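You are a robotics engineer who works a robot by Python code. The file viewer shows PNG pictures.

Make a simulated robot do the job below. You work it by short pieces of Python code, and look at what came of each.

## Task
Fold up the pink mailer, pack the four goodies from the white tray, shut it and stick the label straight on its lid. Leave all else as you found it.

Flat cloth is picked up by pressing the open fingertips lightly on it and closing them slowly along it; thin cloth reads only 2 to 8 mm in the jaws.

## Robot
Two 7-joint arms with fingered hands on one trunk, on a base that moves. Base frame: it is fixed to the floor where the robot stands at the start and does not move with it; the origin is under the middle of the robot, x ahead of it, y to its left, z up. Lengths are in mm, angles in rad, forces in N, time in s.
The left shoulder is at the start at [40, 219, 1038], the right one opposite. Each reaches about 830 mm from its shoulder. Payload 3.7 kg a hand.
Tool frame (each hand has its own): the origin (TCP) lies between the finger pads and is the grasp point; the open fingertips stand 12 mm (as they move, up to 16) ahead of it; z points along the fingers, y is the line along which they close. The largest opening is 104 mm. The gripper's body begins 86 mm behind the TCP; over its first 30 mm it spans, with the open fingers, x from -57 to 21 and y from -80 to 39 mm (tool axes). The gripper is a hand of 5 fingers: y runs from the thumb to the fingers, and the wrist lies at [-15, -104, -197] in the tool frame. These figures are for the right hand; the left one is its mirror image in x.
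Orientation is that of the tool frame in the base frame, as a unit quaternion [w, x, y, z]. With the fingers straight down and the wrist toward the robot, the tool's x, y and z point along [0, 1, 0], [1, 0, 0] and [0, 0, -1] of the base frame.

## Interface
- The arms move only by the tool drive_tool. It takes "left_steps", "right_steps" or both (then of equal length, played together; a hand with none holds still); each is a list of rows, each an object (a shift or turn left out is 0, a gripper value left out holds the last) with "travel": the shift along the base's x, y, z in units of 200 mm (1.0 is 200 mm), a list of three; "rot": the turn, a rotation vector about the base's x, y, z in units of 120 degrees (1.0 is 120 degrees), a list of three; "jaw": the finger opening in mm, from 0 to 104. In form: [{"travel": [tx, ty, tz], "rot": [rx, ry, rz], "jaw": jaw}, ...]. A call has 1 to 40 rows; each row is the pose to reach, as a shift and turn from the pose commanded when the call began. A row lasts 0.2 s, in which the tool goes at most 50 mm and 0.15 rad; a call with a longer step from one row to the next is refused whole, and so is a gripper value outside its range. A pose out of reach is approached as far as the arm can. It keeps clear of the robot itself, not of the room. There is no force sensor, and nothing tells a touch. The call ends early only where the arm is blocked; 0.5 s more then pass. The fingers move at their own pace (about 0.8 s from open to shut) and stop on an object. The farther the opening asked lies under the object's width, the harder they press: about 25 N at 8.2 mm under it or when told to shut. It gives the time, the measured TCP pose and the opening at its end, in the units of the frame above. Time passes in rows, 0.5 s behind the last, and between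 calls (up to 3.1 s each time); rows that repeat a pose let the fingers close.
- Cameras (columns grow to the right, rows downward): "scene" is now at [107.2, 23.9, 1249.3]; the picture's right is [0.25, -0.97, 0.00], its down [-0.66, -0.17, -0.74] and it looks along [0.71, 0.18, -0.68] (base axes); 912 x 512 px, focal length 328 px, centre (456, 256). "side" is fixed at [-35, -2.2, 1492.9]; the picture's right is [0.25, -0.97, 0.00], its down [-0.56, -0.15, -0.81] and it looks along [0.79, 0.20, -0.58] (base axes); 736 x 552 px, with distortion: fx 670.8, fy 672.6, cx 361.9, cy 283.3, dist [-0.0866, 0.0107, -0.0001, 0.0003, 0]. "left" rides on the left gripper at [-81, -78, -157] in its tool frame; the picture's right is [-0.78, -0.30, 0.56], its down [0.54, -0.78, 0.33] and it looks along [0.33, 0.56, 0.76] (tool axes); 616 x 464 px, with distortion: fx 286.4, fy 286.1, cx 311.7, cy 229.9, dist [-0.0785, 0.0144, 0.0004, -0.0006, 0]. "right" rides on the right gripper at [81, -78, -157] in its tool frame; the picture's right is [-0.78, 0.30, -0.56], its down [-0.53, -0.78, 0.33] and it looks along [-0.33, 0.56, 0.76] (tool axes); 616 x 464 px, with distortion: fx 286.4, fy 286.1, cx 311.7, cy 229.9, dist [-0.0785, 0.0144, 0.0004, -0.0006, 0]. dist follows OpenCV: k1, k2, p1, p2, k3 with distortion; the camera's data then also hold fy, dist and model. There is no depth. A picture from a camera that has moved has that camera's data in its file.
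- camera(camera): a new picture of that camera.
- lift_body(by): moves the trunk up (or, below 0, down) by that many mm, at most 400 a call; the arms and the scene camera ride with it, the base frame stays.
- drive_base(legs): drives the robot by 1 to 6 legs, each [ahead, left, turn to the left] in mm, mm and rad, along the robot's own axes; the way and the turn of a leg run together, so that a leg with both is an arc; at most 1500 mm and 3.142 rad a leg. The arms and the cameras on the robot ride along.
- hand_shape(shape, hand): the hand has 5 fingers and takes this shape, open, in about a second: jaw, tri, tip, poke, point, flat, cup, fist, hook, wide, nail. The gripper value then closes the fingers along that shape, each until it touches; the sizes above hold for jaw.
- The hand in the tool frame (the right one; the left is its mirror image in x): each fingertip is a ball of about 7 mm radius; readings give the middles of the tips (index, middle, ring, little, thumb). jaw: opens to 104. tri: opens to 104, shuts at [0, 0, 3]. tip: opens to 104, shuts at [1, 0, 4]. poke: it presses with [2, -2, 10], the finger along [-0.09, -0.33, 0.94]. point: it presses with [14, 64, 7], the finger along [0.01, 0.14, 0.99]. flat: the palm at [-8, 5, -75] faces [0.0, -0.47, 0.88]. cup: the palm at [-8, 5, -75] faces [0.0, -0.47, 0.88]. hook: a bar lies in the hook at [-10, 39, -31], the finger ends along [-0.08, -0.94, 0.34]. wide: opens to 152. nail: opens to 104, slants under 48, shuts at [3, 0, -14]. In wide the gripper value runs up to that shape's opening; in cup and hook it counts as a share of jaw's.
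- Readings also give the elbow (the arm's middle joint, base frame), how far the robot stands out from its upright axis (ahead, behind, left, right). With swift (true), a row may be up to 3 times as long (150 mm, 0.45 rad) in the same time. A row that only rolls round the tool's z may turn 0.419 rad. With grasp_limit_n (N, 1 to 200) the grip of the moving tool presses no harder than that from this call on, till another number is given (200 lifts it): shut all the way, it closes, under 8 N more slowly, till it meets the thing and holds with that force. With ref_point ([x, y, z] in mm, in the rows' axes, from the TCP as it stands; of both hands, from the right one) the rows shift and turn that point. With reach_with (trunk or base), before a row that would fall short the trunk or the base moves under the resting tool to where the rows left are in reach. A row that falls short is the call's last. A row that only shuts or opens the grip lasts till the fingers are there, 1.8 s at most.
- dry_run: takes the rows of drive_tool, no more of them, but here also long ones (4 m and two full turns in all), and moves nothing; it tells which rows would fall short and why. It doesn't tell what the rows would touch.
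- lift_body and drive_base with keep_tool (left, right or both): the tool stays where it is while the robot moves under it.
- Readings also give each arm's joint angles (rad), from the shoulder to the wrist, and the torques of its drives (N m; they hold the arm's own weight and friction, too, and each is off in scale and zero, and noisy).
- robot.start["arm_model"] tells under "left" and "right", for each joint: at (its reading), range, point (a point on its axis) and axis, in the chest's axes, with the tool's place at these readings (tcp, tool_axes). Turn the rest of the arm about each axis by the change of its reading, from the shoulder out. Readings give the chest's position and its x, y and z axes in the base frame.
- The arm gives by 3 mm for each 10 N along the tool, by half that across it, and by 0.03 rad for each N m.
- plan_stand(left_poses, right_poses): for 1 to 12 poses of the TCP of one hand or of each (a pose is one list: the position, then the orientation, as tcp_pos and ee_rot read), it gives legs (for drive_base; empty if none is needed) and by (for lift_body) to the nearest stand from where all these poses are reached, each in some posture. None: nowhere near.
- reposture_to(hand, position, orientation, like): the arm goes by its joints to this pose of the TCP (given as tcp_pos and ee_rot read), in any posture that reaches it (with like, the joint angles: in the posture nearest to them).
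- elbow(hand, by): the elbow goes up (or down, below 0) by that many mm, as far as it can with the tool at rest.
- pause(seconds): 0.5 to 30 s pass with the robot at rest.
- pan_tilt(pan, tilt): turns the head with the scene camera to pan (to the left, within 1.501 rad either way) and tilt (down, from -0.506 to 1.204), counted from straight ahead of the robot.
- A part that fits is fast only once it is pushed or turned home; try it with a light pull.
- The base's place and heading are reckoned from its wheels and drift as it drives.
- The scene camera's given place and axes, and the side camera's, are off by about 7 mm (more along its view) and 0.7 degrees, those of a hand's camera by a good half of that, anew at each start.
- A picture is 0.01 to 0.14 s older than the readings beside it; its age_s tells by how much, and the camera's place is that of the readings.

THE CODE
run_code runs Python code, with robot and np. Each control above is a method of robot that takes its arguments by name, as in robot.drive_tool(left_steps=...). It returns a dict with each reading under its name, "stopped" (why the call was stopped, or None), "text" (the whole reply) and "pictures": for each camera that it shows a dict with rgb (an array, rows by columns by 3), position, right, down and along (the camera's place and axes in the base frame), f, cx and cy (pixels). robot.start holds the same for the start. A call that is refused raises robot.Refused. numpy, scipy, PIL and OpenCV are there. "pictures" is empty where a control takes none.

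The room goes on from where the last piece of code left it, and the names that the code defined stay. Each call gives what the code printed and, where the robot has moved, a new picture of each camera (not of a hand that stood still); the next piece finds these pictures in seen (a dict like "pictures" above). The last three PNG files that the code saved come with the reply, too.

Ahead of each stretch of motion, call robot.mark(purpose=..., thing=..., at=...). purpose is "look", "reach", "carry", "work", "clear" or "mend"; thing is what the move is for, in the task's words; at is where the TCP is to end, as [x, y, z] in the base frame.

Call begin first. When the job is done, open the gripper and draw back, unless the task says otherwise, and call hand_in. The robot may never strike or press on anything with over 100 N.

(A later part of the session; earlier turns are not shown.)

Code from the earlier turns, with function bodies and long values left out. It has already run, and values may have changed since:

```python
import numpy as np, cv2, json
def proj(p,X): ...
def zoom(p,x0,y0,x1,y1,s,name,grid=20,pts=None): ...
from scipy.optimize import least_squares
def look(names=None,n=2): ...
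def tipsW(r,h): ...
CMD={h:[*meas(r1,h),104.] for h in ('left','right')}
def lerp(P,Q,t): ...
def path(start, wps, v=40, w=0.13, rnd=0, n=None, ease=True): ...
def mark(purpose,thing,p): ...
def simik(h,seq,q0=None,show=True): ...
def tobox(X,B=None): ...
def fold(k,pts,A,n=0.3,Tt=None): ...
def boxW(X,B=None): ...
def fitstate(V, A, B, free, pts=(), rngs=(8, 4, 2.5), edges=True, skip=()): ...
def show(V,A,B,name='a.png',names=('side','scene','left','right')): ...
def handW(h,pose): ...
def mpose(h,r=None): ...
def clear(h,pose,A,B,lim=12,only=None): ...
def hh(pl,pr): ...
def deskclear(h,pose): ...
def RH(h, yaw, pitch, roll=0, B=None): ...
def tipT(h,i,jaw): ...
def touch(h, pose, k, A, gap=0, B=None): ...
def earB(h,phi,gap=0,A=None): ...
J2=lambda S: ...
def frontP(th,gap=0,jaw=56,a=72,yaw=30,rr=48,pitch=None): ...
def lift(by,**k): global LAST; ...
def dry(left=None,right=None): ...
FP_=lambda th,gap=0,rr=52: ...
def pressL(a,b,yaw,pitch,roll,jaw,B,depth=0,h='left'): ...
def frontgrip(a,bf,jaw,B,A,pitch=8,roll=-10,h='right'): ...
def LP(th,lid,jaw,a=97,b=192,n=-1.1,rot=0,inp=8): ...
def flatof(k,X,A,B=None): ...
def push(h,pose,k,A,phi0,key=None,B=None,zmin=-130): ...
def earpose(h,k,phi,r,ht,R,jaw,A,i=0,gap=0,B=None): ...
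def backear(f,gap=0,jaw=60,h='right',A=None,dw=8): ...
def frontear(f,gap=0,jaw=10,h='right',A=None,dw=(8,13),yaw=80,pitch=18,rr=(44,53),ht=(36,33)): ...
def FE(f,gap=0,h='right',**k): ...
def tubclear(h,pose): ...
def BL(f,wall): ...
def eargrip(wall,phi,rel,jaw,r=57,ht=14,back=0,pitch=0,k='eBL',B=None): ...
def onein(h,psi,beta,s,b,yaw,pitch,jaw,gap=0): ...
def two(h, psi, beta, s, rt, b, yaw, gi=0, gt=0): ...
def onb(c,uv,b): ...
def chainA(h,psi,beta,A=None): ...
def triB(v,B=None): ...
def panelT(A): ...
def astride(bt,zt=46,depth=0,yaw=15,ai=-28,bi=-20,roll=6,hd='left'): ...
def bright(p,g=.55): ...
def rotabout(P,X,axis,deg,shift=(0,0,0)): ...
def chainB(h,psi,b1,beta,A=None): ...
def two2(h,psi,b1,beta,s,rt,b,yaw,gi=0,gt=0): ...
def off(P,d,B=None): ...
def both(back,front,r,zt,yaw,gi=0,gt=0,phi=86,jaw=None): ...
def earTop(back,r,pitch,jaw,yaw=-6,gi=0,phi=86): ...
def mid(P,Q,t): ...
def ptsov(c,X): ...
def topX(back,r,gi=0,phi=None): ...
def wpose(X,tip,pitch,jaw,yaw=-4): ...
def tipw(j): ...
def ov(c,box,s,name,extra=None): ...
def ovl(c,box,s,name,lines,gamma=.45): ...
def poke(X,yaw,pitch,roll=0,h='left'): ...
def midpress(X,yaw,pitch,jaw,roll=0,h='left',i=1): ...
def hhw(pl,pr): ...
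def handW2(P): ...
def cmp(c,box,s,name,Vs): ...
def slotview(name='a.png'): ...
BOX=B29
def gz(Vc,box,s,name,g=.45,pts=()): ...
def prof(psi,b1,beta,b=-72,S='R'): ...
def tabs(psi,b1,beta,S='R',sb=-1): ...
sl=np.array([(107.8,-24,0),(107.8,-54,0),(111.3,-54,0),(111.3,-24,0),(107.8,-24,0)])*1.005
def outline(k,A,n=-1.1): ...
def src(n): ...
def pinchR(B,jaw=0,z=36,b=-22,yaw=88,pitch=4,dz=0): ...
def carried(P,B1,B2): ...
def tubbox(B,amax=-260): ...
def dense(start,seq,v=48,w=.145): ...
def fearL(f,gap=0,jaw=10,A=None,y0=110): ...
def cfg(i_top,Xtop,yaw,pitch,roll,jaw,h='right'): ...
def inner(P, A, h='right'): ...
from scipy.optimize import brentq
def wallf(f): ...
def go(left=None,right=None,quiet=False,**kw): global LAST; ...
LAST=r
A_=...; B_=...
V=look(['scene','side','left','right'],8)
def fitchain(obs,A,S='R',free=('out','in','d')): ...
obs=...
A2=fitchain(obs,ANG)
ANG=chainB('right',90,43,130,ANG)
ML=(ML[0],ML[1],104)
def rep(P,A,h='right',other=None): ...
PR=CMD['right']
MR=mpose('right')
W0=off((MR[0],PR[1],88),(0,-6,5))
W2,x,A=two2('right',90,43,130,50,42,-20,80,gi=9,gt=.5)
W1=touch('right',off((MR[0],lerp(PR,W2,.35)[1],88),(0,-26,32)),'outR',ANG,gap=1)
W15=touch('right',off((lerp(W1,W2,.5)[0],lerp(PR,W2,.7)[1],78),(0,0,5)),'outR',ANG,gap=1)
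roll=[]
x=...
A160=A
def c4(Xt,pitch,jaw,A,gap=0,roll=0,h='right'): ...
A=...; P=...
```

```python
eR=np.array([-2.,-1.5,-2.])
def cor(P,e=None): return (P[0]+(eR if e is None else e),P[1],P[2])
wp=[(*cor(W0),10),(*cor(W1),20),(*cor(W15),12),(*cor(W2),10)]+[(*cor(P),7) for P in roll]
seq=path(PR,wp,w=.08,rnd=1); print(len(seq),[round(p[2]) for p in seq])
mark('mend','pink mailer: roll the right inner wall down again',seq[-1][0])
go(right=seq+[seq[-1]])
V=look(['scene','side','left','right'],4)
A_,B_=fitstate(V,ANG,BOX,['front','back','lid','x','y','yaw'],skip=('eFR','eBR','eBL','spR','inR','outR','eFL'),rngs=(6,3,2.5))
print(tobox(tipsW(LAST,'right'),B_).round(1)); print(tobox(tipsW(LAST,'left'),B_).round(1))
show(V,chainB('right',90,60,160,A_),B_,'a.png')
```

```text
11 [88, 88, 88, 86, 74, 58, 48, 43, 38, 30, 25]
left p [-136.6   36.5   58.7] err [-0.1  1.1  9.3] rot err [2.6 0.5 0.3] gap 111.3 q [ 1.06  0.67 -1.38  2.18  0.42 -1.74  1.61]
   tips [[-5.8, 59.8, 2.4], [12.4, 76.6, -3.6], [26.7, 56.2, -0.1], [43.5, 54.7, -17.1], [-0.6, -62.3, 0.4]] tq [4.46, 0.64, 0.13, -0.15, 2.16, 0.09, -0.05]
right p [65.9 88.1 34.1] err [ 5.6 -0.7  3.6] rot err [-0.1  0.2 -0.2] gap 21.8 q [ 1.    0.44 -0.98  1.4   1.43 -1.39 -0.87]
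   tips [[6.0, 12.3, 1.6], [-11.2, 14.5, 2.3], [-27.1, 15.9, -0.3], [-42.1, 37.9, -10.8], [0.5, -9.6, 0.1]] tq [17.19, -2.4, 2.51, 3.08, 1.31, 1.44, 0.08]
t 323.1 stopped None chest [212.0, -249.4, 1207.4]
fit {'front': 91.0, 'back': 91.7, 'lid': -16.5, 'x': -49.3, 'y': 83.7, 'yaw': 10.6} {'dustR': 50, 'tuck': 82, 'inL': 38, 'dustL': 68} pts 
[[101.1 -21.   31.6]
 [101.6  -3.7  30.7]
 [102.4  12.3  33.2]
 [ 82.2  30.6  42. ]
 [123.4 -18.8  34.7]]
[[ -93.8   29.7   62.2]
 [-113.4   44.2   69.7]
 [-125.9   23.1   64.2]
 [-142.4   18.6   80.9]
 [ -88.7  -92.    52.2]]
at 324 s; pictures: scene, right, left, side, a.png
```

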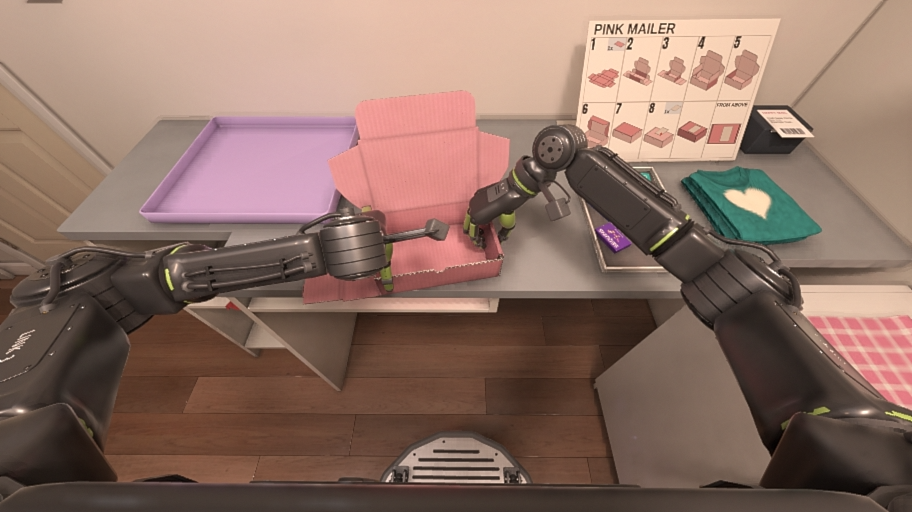

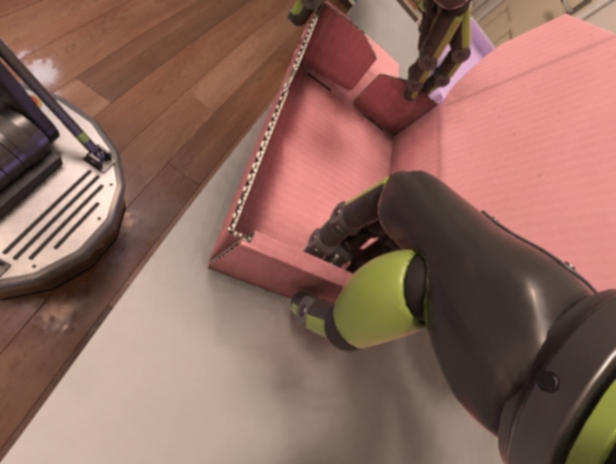

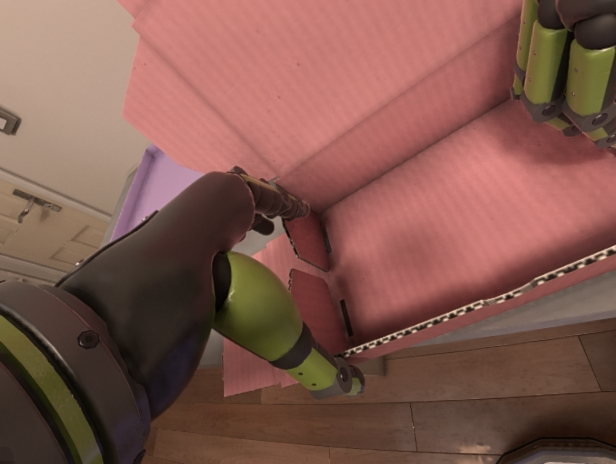

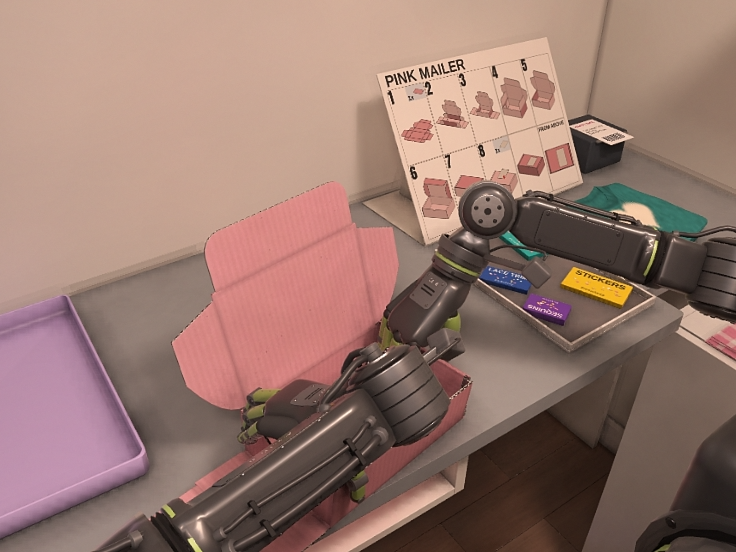

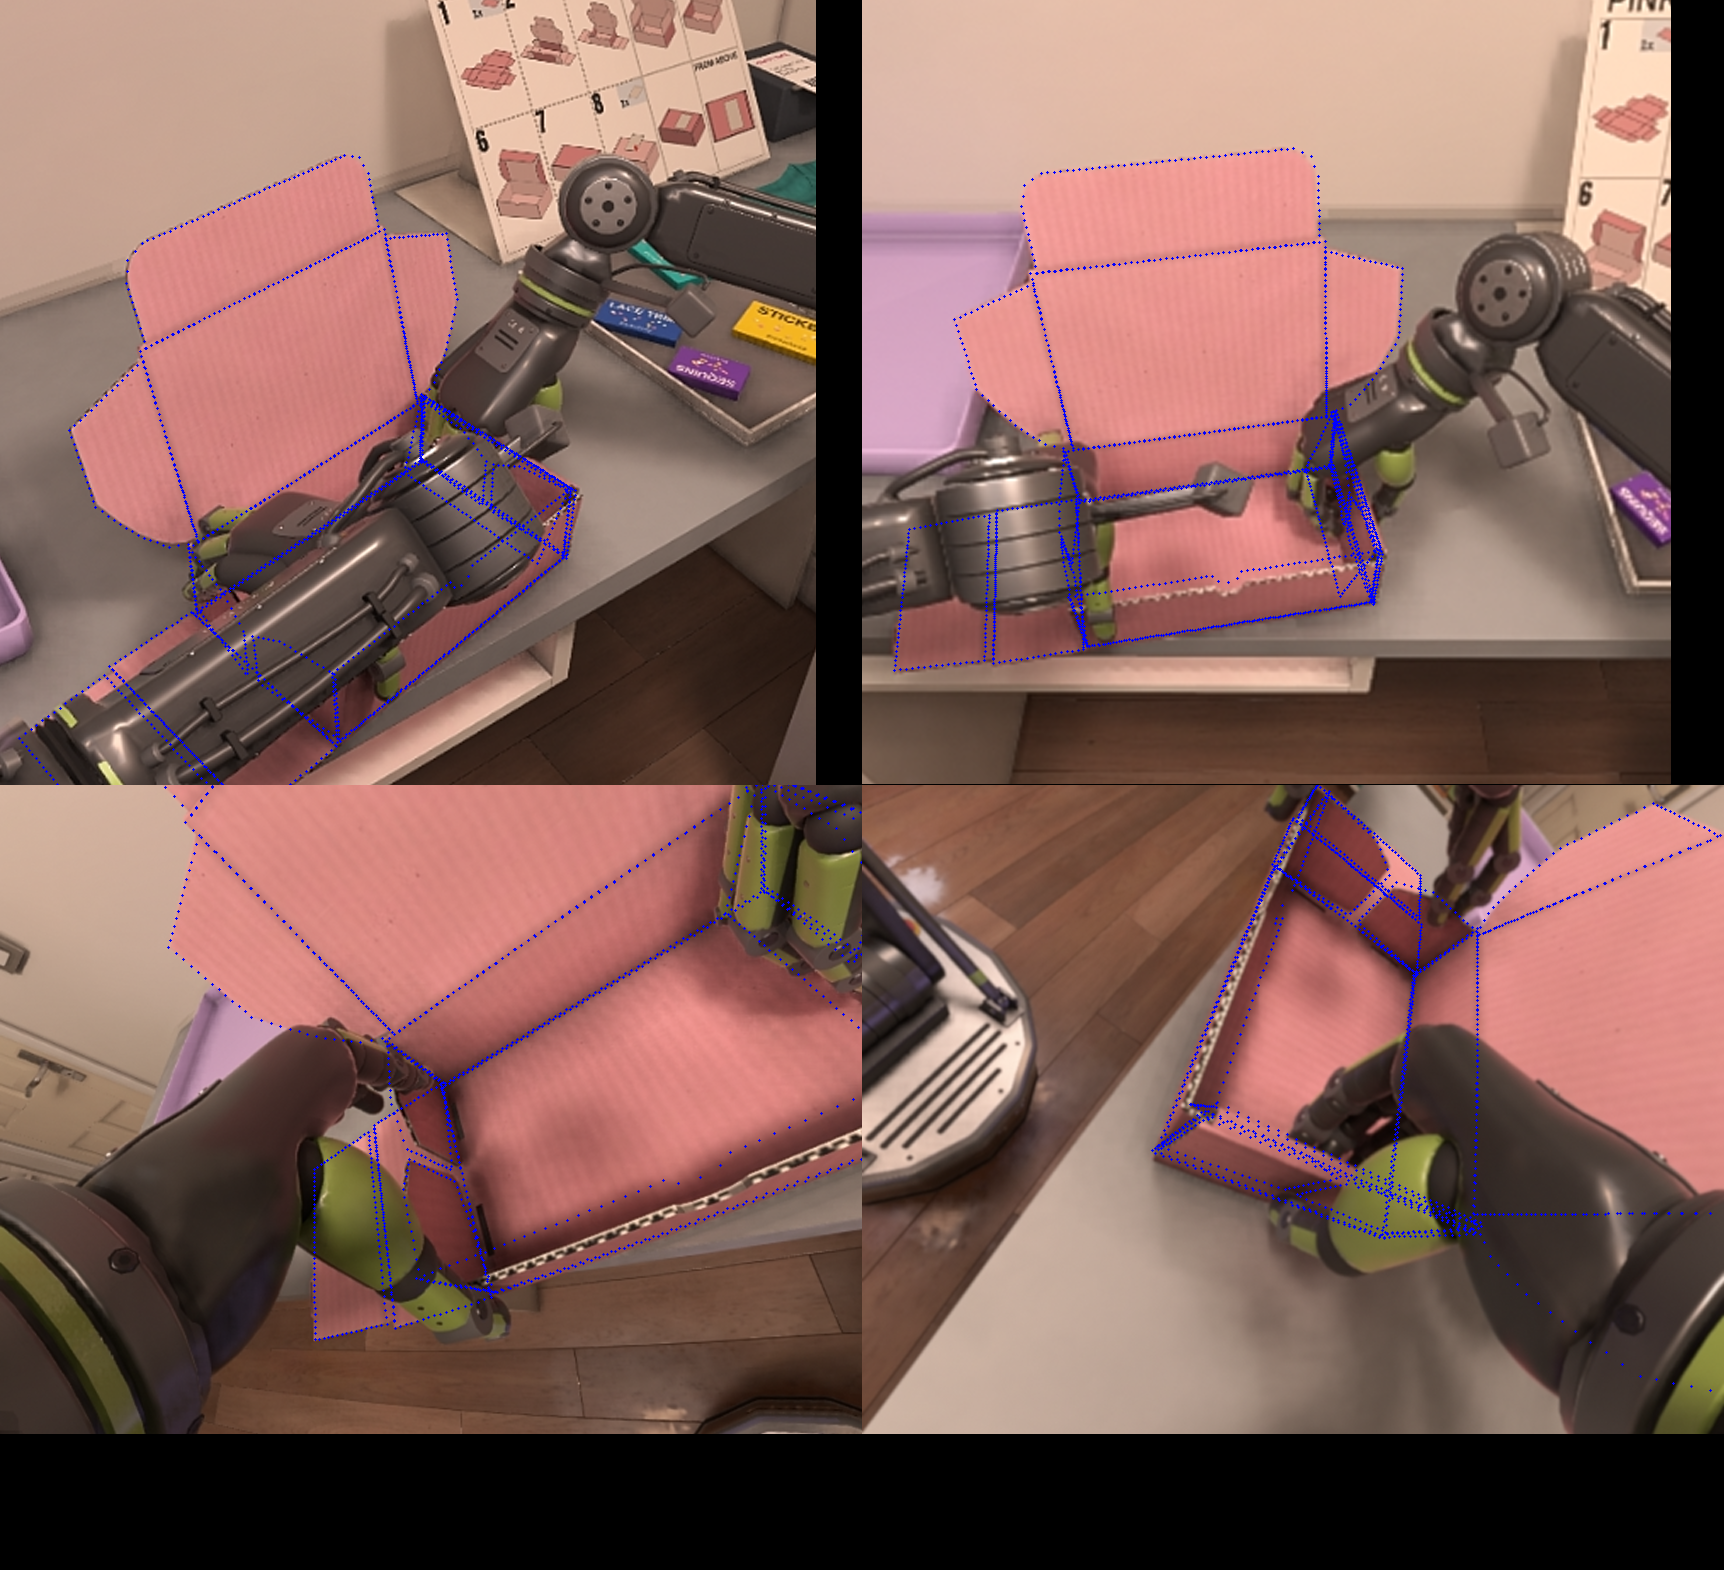

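```python
ANG.update(back=91,lid=A_['lid'],front=88); BOX[:]=B_
A160=chainB('right',89,58,163,ANG); ML=mpose('left'); ML=(ML[0],ML[1],104)
TT=[]
for Xt,pitch,jaw,ro in (((132,-24,40),-9,40,0),((134,-34,58),-21,52,2),((129,-46,79),-33,64,4),((115,-56,90),-41,70,5)):
    P,y=c4(Xt,pitch,jaw,A160,roll=ro); TT.append(P); print('yaw %.0f'%y,end=' '); rep(P,A160)
eR=np.array([-3.,0,-3.])
PR=CMD['right']; PL=CMD['left']
seq=path(PR,[cor(P) for P in TT],w=.11,v=12,rnd=1); print(len(seq),[round(p[2]) for p in seq])
o=simik('right',seq); dry(right=seq)
L1=off((PL[0],PL[1],113),(0,2.5,3.5))
sL=[PL]*3+[lerp(PL,L1,t) for t in (.33,.66,1)]
mark('work','pink mailer: thumb onto the right wall top',seq[-1][0])
go(right=seq+[seq[-1]],left=sL)
V=look(['scene','side','left','right'],4)
A_,B_=fitstate(V,ANG,BOX,['front','back','lid','x','y','yaw'],skip=('eFR','eBR','eBL','spR','inR','outR','eFL'),rngs=(6,3,2.5))
print(tobox(tipsW(LAST,'right'),B_).round(1)); print(tobox(tipsW(LAST,'left'),B_).round(1))
show(V,chainB('right',89,58,163,A_),B_,'a.png')
```

```text
yaw 70 40 [[80.0, -11.0, 31.0], [91.0, 20.0, 35.0], [93.0, 36.0, 46.0], [132.0, -24.0, 40.0]] {'inR': (0.3, (-27, 27, 0))} 88
yaw 61 52 [[78.0, -10.0, 33.0], [92.0, 20.0, 38.0], [94.0, 37.0, 49.0], [134.0, -34.0, 58.0]] {'inR': (0.3, (-27, 33, 0))} 38
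yaw 51 64 [[75.0, -10.0, 35.0], [93.0, 17.0, 41.0], [95.0, 35.0, 50.0], [129.0, -46.0, 79.0]] {'inR': (0.3, (-27, 39, 0))} 6
yaw 40 70 [[70.0, -12.0, 34.0], [92.0, 12.0, 39.0], [97.0, 30.0, 48.0], [115.0, -56.0, 90.0]] {'inR': (0.3, (-43, 45, -13))} 20
10 [29, 36, 42, 48, 52, 57, 62, 66, 69, 70]
right max err 0.0 0.000 min margin 0.40 at row 9 [ 1.41  0.17 -1.53  1.23  1.36 -1.61  0.11] end [ 1.41  0.17 -1.53  1.23  1.36 -1.61  0.11]
10 rows: every row is in reach
left p [-137.1   38.5   61.5] err [-0.2  0.7  8.6] rot err [2.1 0.4 0.2] gap 110.8 q [ 1.07  0.67 -1.37  2.17  0.43 -1.74  1.6 ]
   tips [[-4.5, 58.2, 3.1], [11.1, 69.6, -1.2], [26.8, 62.8, -1.3], [41.8, 55.2, -18.5], [-0.4, -61.4, 1.5]] tq [5.12, 1.46, 1.12, -0.39, 1.49, 0.02, 0.0]
right p [47.1 71.9 63.8] err [2.3 1.  2.1] rot err [ 0.2  0.1 -0. ] gap 72.2 q [ 1.25  0.16 -1.27  1.26  1.13 -1.77  0.07]
   tips [[6.3, 42.2, 3.8], [-11.4, 42.7, 3.7], [-27.0, 45.3, -0.4], [-42.8, 44.2, -13.2], [0.0, -42.7, 2.6]] tq [19.47, 0.66, 3.12, 1.92, -0.48, -0.05, 0.03]
t 326.3 stopped None chest [212.0, -247.9, 1208.6]
fit {'front': 82.1, 'back': 91.7, 'lid': -16.4, 'x': -48.7, 'y': 92.6, 'yaw': 9.2} {'dustR': 3, 'tuck': 72, 'inL': 26, 'dustL': 47, 'front': 34} pts 
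[[ 67.5 -18.   32.9]
 [ 79.7  -5.2  33.9]
 [ 87.3   9.   36.3]
 [ 92.6  25.   47.8]
 [114.1 -61.   89.8]]
[[ -97.7   19.1   63.6]
 [-114.4   28.3   68.9]
 [-129.3   19.9   68.3]
 [-143.3    9.2   84.7]
 [ -88.9  -99.9   54.5]]
at 326 s; pictures: scene, right, left, side, a.png
```

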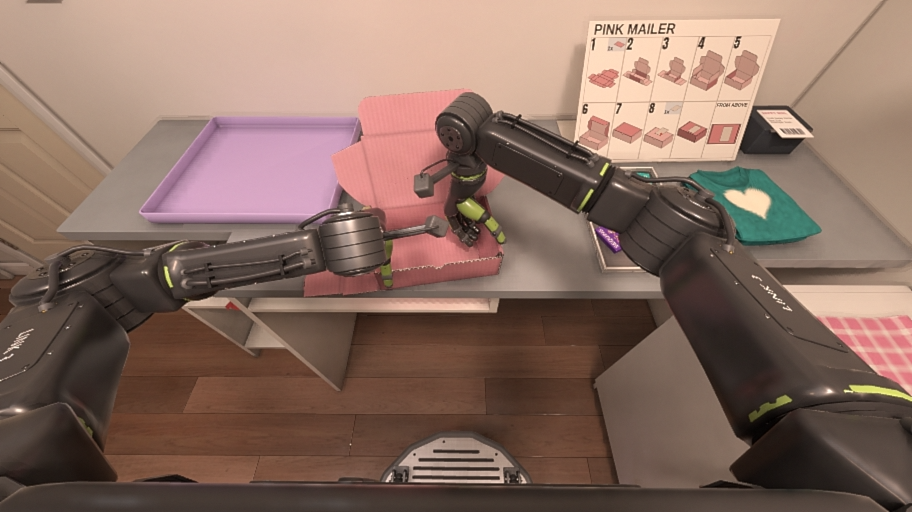

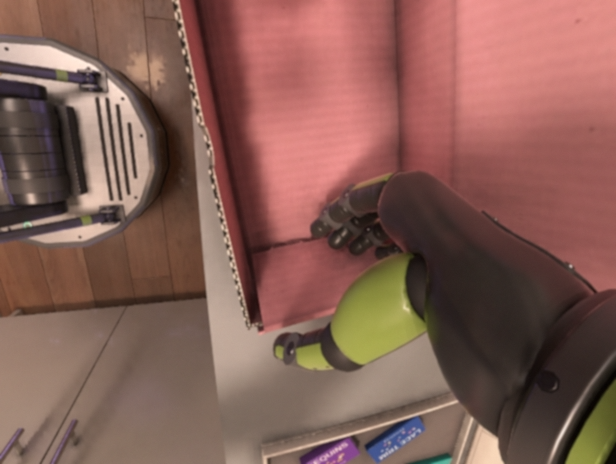

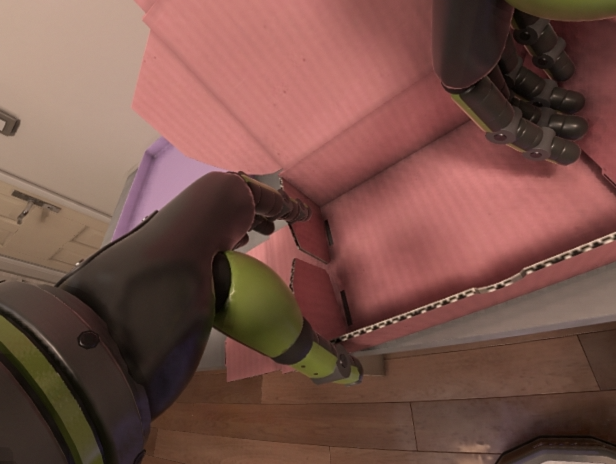

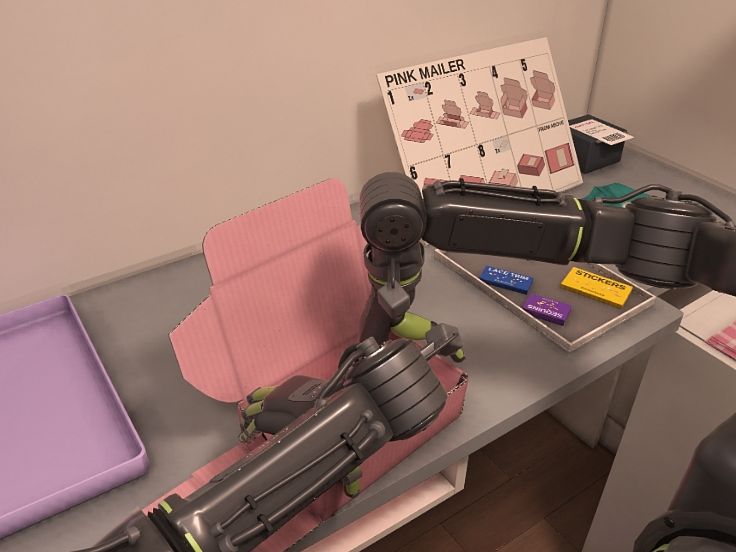

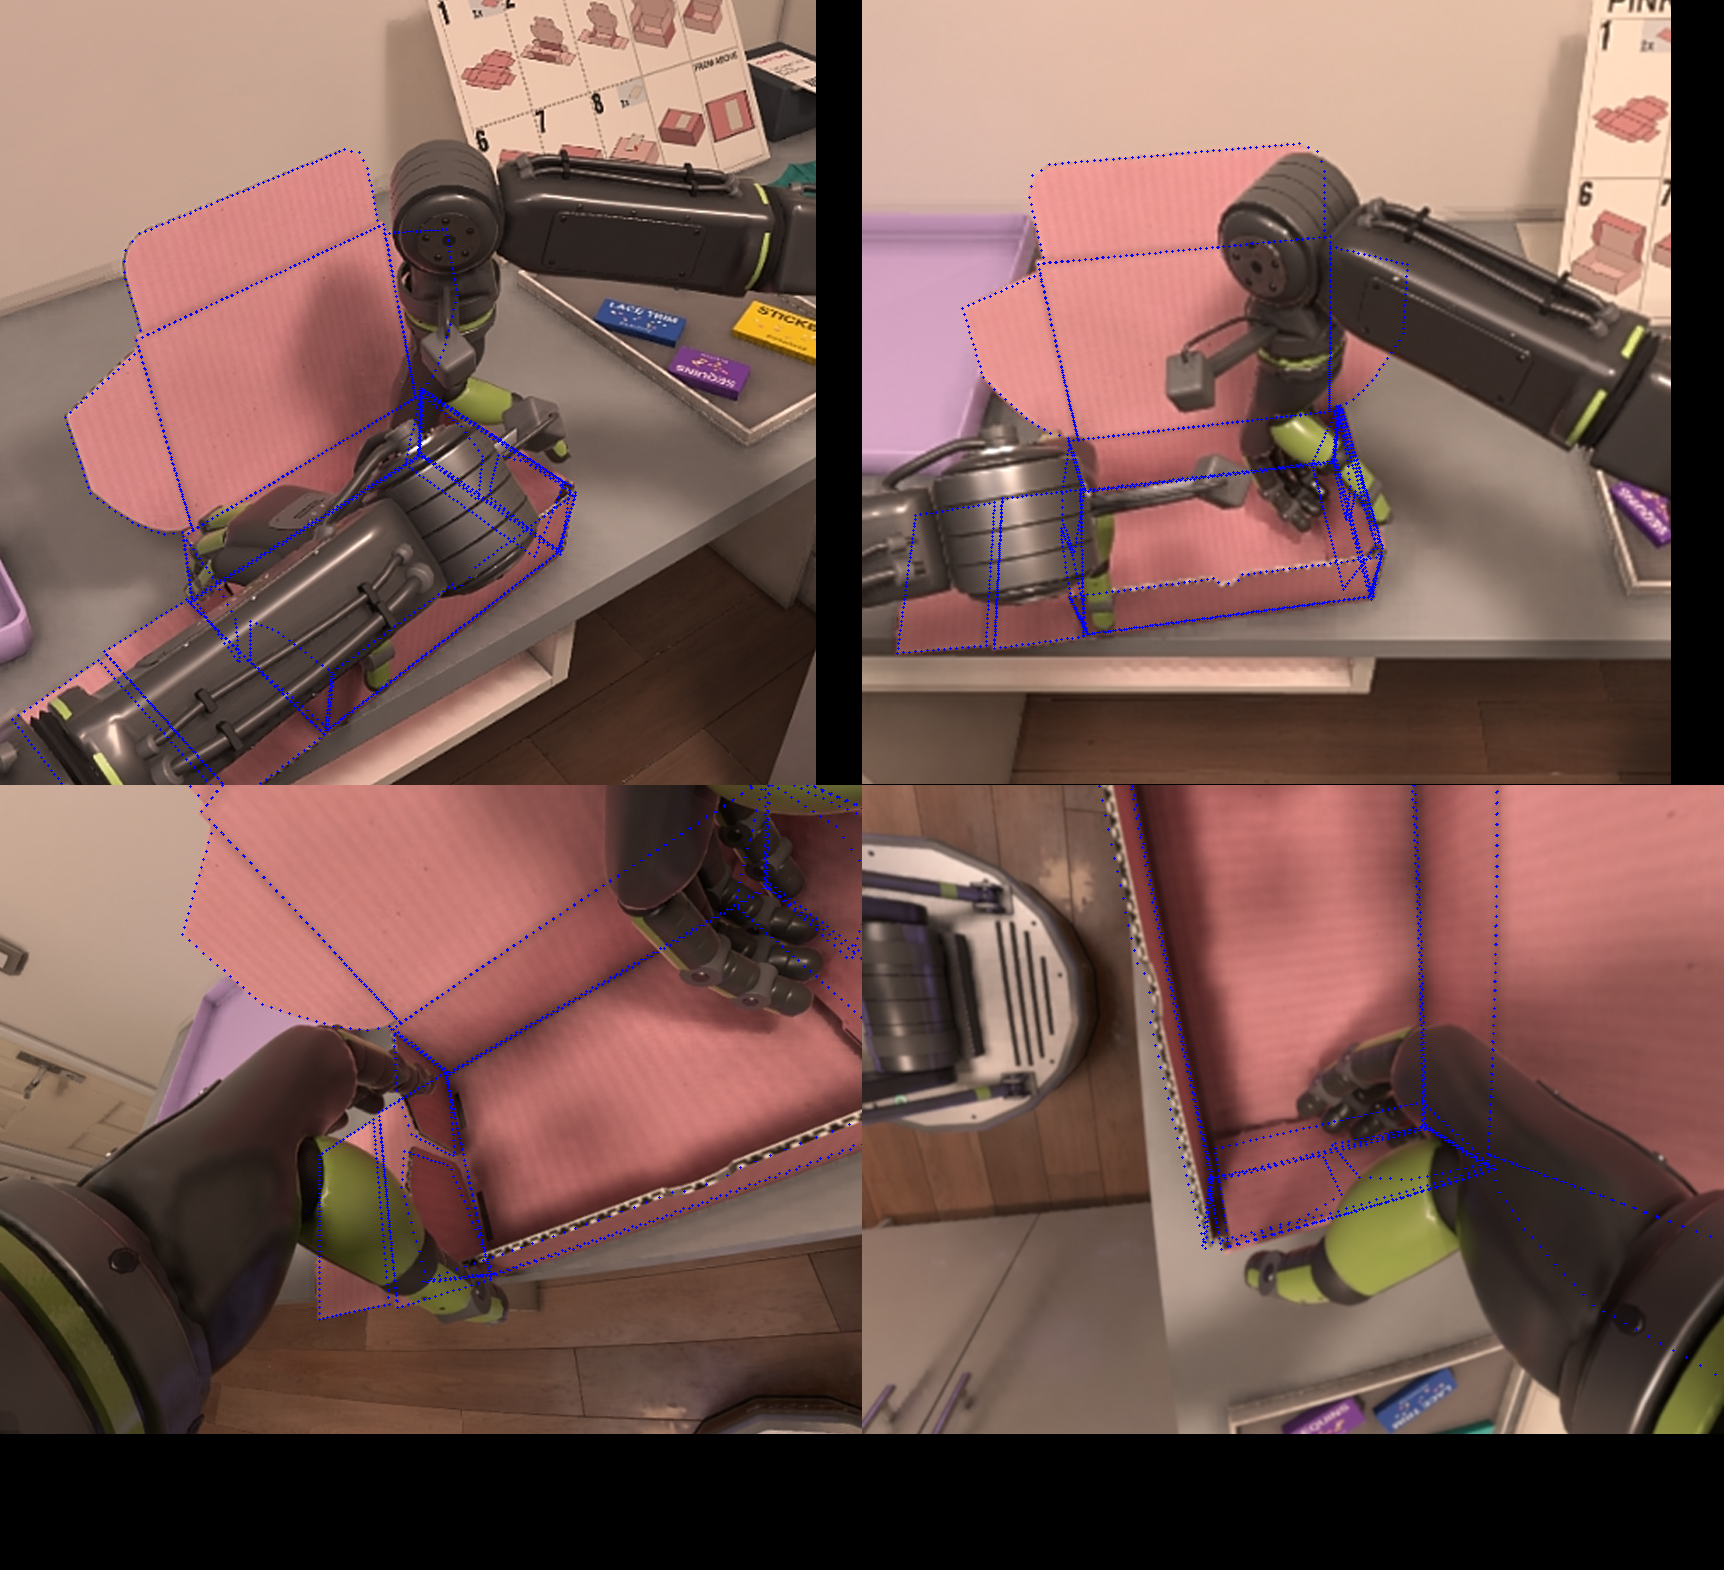

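```python
ANG.update(back=91,lid=A_['lid'],front=84); BOX[:]=B_
PL=CMD['left']
L1=off(PL,(0,7,4.5)); L2=off((PL[0],PL[1],107),(0,11,5))
mark('work','pink mailer: hold front and back walls upright',L2[0])
go(left=[lerp(PL,L1,.5),L1],quiet=True)
print(tobox(tipsW(LAST,'left')).round(1)[[1,4]])
go(left=[(lerp(L1,L2,.5)[0],L1[1],110),L2,L2,L2])
V=look(['scene','side','left','right'],4)
A_,B_=fitstate(V,{**ANG,'front':87},BOX,['front','back','lid','x','y','yaw'],skip=('eFR','eBR','eBL','spR','inR','outR','eFL'),rngs=(6,3,2.5))
print(tobox(tipsW(LAST,'right'),B_).round(1)); print(tobox(tipsW(LAST,'left'),B_).round(1))
zoom(V['right'],220,200,380,360,6,'a.png',10)
zoom(V['scene'],455,210,525,285,12,'c.png',5)
```

```text
[[-115.7   28.8   68.4]
 [ -90.7  -96.3   60.8]]
left p [-139.    46.2   65.3] err [-0.4 -2.5  7.4] rot err [1.9 0.3 0.2] gap 99.6 q [ 1.08  0.67 -1.36  2.14  0.46 -1.72  1.57]
   tips [[-5.1, 49.3, 5.5], [10.6, 60.9, 1.5], [27.6, 52.7, 0.8], [43.0, 53.7, -16.8], [-0.4, -55.8, 3.4]] tq [6.33, 1.81, 1.11, -1.37, 1.04, -0.13, -0.03]
right p [47.4 71.5 63.7] err [2.7 0.6 2. ] rot err [ 0.2  0.1 -0. ] gap 72.2 q [ 1.25  0.16 -1.27  1.25  1.13 -1.77  0.06]
   tips [[6.3, 42.2, 3.8], [-11.4, 42.7, 3.7], [-28.4, 41.0, 0.3], [-42.8, 44.2, -13.2], [0.0, -42.7, 2.6]] tq [19.61, -0.55, 2.96, 1.64, -0.5, -0.06, 0.07]
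t 328.4 stopped None chest [211.4, -248.7, 1208.2]
fit {'front': 91.9, 'back': 89.3, 'lid': -13.7, 'x': -48.8, 'y': 90.3, 'yaw': 9.0} {'dustR': 3, 'tuck': 74, 'inL': 23, 'dustL': 46, 'front': 29} pts 
[[ 68.3 -16.   32.8]
 [ 80.4  -3.1  33.8]
 [ 91.5   9.4  38.6]
 [ 93.2  27.2  47.7]
 [115.  -58.8  89.7]]
[[ -96.5   20.4   64. ]
 [-113.3   29.8   69. ]
 [-129.3   19.7   68.9]
 [-144.7   17.5   86.4]
 [ -89.5  -84.4   57.2]]
at 328 s; pictures: scene, left, side, a.png, c.png
```

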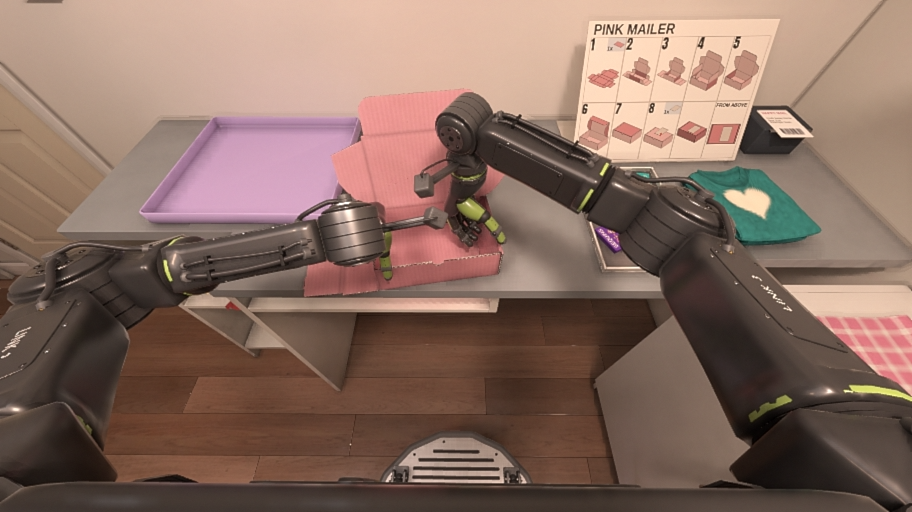

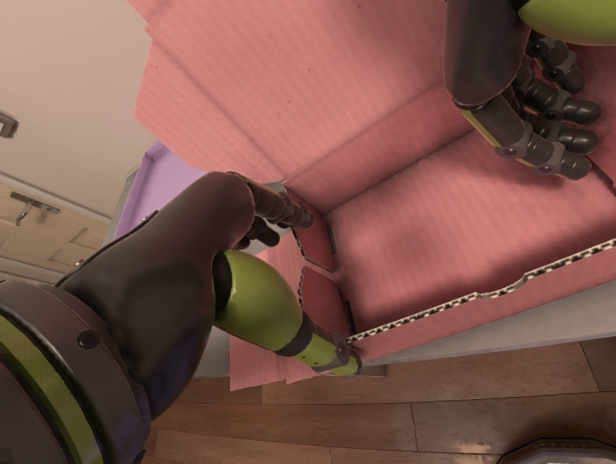

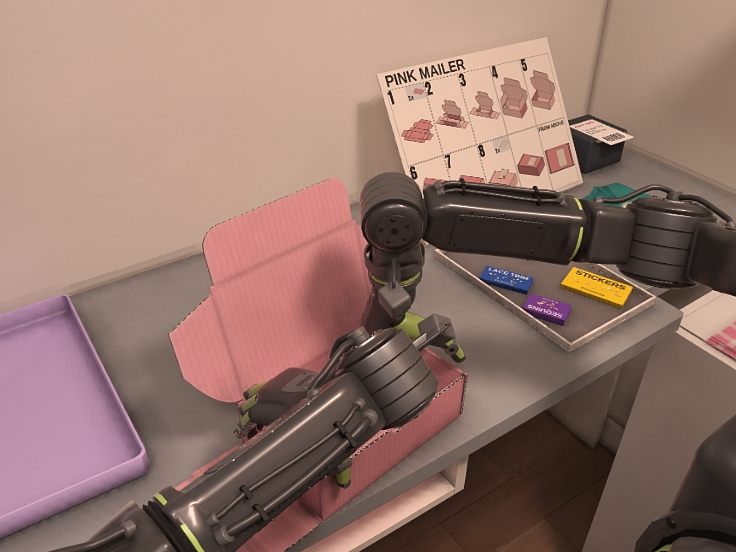

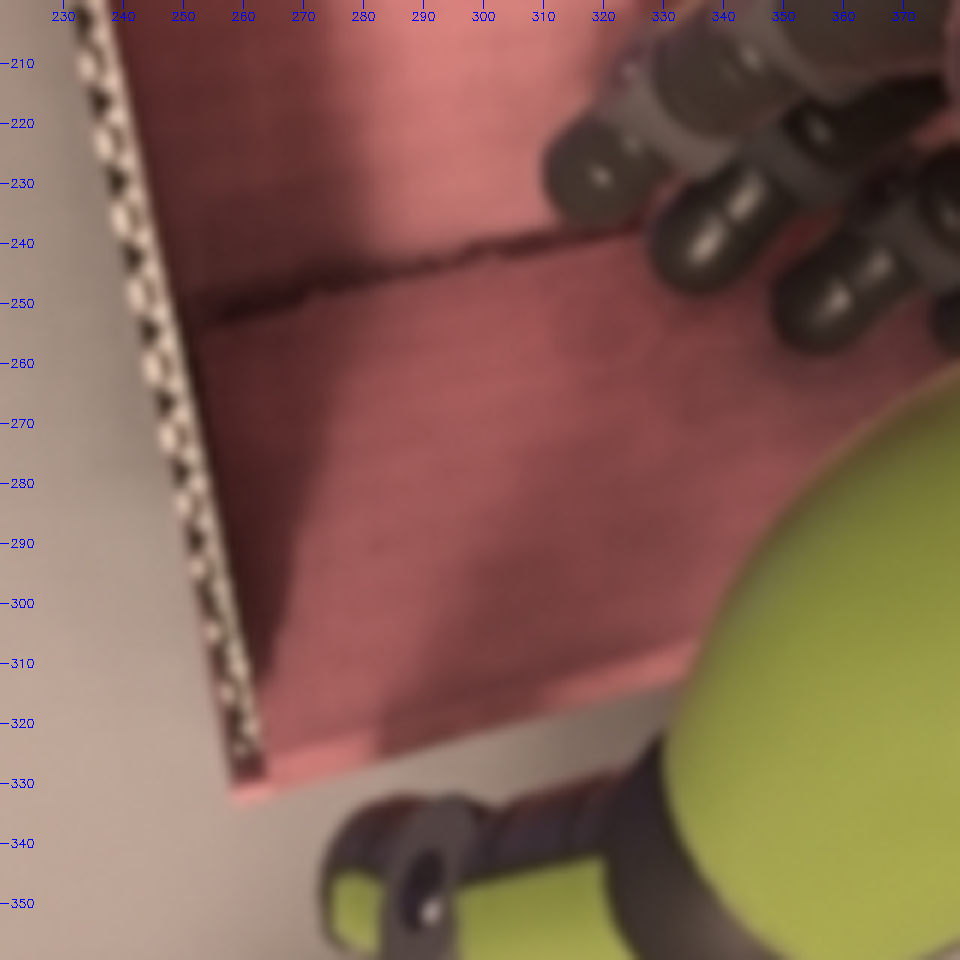

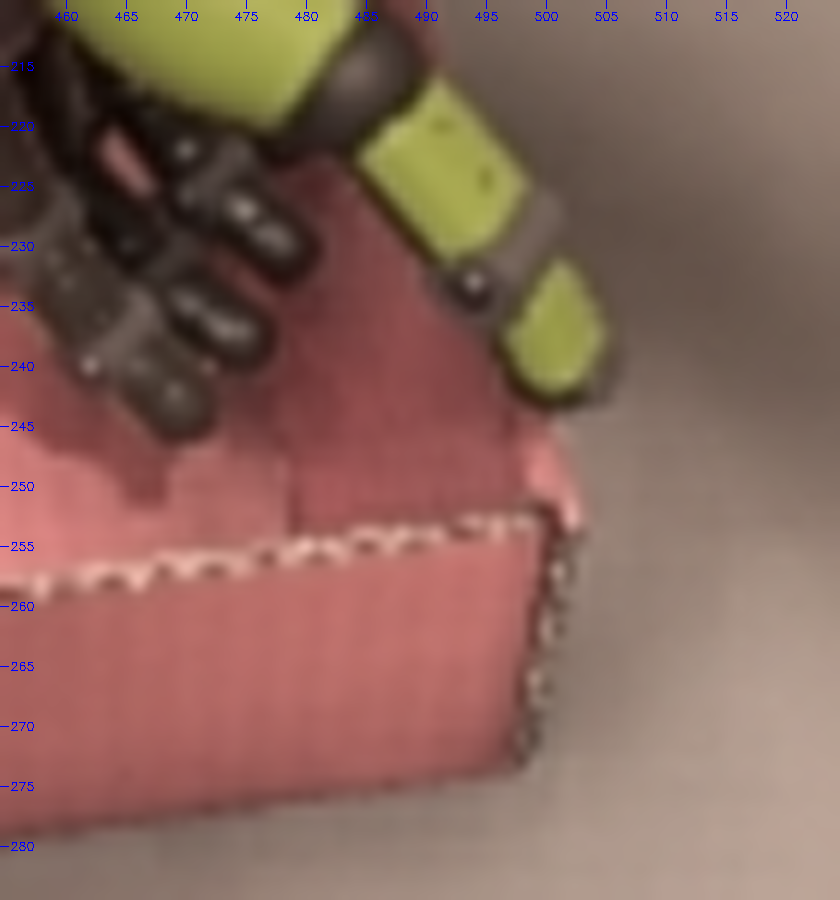

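```python
ANG.update(back=90,lid=A_['lid'],front=91); BOX[:]=B_
print(triB([('right',(259,333)),('scene',(502.5,253.7))]),triB([('right',(264,326)),('scene',(499.5,251.5))]))
obs=[('right','outR',(183.2,-75.5),-2.2,(259,333)),('scene','outR',(183.2,-75.5),-2.2,(502.5,253.7)),('right','inR',(256.5,-68),-2.2,(255,253.5)),('right','inR',(256.5,-53.5),-2.2,(269,250.5)),('right','spR',(189.7,-72),-2.2,(264.5,326.5))]
A2=fitchain(obs,chainB('right',90,55,158,ANG))
gz(V['right'],(240,230,330,345),9,'a.png',g=.8,pts=[(X,(0,255,0)) for X in prof(A2['outR'],A2['inR']/2+A2['dR'],A2['inR'])]+[(tabs(A2['outR'],A2['inR']/2+A2['dR'],A2['inR']),(0,255,255)),(sl,(255,255,0))]);
print(fold('spR',[(189.7,-58),(183.2,-58)],A2,n=-2.2).round(1)); print([flatof('inR',t,A2).round(1) for t in tipsW(LAST,'right')])
```

```text
(array([118.5, -72.6,  65.8]), array([1.6, 0.6])) (array([113.5, -68.3,  67.3]), array([1. , 0.3]))
psi 88.8 beta 162.1 b1 65.4 [-5.8  1.2  0.6  0.5 -6.9  1.4 -3.1  0.5 -7.1  1.7]
[[111.6 -58.3  71.3]
 [117.5 -58.3  68.4]]
[array([238.9, -15.9, -29.3]), array([234. ,  -3.1, -18.2]), array([225.9,   9.4,  -9.3]), array([216.8,  27. , -10.6]), array([170.2, -58.6,  -3.8])]
at 328 s; pictures: a.png
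```

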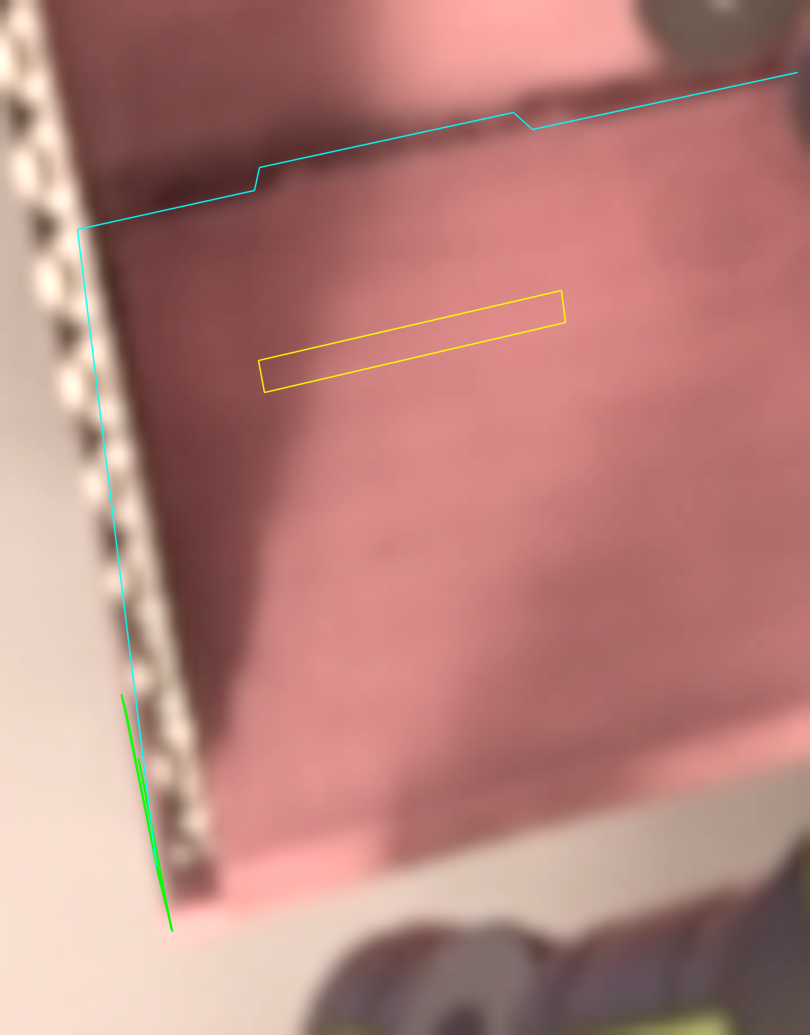

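```python
print(triB([('right',(281,346)),('scene',(501.5,239))]))
eR=-(mpose('right')[0]-CMD['right'][0]); print(eR.round(1))
ML=mpose('left'); ML=(ML[0],ML[1],104)
S1,y1=c4((111.5,-57,80),-41,70,chainB('right',89,65,165,ANG),roll=5)
S2,y2=c4((110.3,-57,77.5),-41,70,chainB('right',90,68,171,ANG),roll=5)
print(y1,y2); rep(S1,chainB('right',89,65,165,ANG)); rep(S2,chainB('right',90,68,171,ANG))
S2p=off(S2,(0,0,-3))
PR=CMD['right']
seq=path(PR,[(*cor(S1),5),(*cor(S2p),2.5)],w=.03); print(len(seq))
mark('work','pink mailer: press right wall top down and inner wall out',seq[-1][0])
go(right=seq)
V=look(['scene','side','left','right'],6)
A_,B_=fitstate(V,ANG,BOX,['front','back','lid','x','y','yaw'],skip=('eFR','eBR','eBL','spR','inR','outR','eFL'),rngs=(6,3,2.5))
print(tobox(tipsW(LAST,'right'),B_).round(1)); print(tobox(tipsW(LAST,'left'),B_).round(1))
ANG.update(back=A_['back'],lid=A_['lid']); BOX[:]=B_
gz(V['right'],(230,215,380,365),7,'a.png',g=.7,pts=[(sl,(255,255,0))]);
zoom(V['scene'],455,210,525,285,12,'c.png',5)
```

```text
(array([115.2, -60.4,  90.7]), array([2.5, 0.8]))
[-2.7 -0.6 -2. ]
39.44806701489451 36.964159161355134
70 [[67.0, -13.0, 24.0], [90.0, 12.0, 29.0], [95.0, 29.0, 38.0], [112.0, -57.0, 80.0]] {'inR': (0.3, (-43, 45, -13)), 'outR': (5.4, (0, -43, 3)), 'spR': (2.1, (0, -43, 3))} 12
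70 [[68.0, -11.0, 21.0], [91.0, 12.0, 26.0], [97.0, 30.0, 35.0], [110.0, -57.0, 78.0]] {'inR': (-0.2, (0, -43, 3)), 'outR': (3.0, (0, -43, 3)), 'spR': (0.1, (0, -43, 3))} 18
6
left p [-139.1   49.    66.4] err [-0.4  0.3  8.5] rot err [1.8 0.1 0.2] gap 100.3 q [ 1.08  0.67 -1.35  2.14  0.46 -1.72  1.57]
   tips [[-4.8, 47.4, 5.2], [11.8, 59.7, 1.9], [26.7, 48.9, -0.2], [42.6, 51.3, -16.0], [-0.4, -55.8, 3.4]] tq [5.89, 1.24, 1.32, -0.6, 1.17, 0.02, -0.07]
right p [43.  74.2 51.8] err [0.9 0.3 4.6] rot err [0.  0.2 0.3] gap 64.8 q [ 1.24  0.14 -1.26  1.2   1.11 -1.75  0.12]
   tips [[6.4, 37.9, 3.6], [-11.5, 40.0, 3.6], [-26.9, 43.4, -0.2], [-42.1, 44.2, -12.6], [-0.7, -39.7, 2.7]] tq [17.52, -0.51, 2.2, 1.68, -0.61, 0.4, 0.06]
t 330.2 stopped None chest [211.1, -248.6, 1208.2]
fit {'front': 90.5, 'back': 90.8, 'lid': -16.6, 'x': -48.5, 'y': 89.5, 'yaw': 8.9} {'dustR': 3, 'tuck': 73, 'inL': 24, 'dustL': 46, 'front': 15} pts 
[[ 67.4 -12.3  23.9]
 [ 80.    0.6  23.7]
 [ 88.4  14.4  25.3]
 [ 93.7  30.6  35.1]
 [108.  -53.9  75.8]]
[[ -96.4   21.9   65.2]
 [-114.3   31.9   69.4]
 [-127.8   19.4   70.5]
 [-143.9   18.6   86.3]
 [ -89.1  -80.9   58.3]]
at 330 s; pictures: scene, right, side, a.png, c.png
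```

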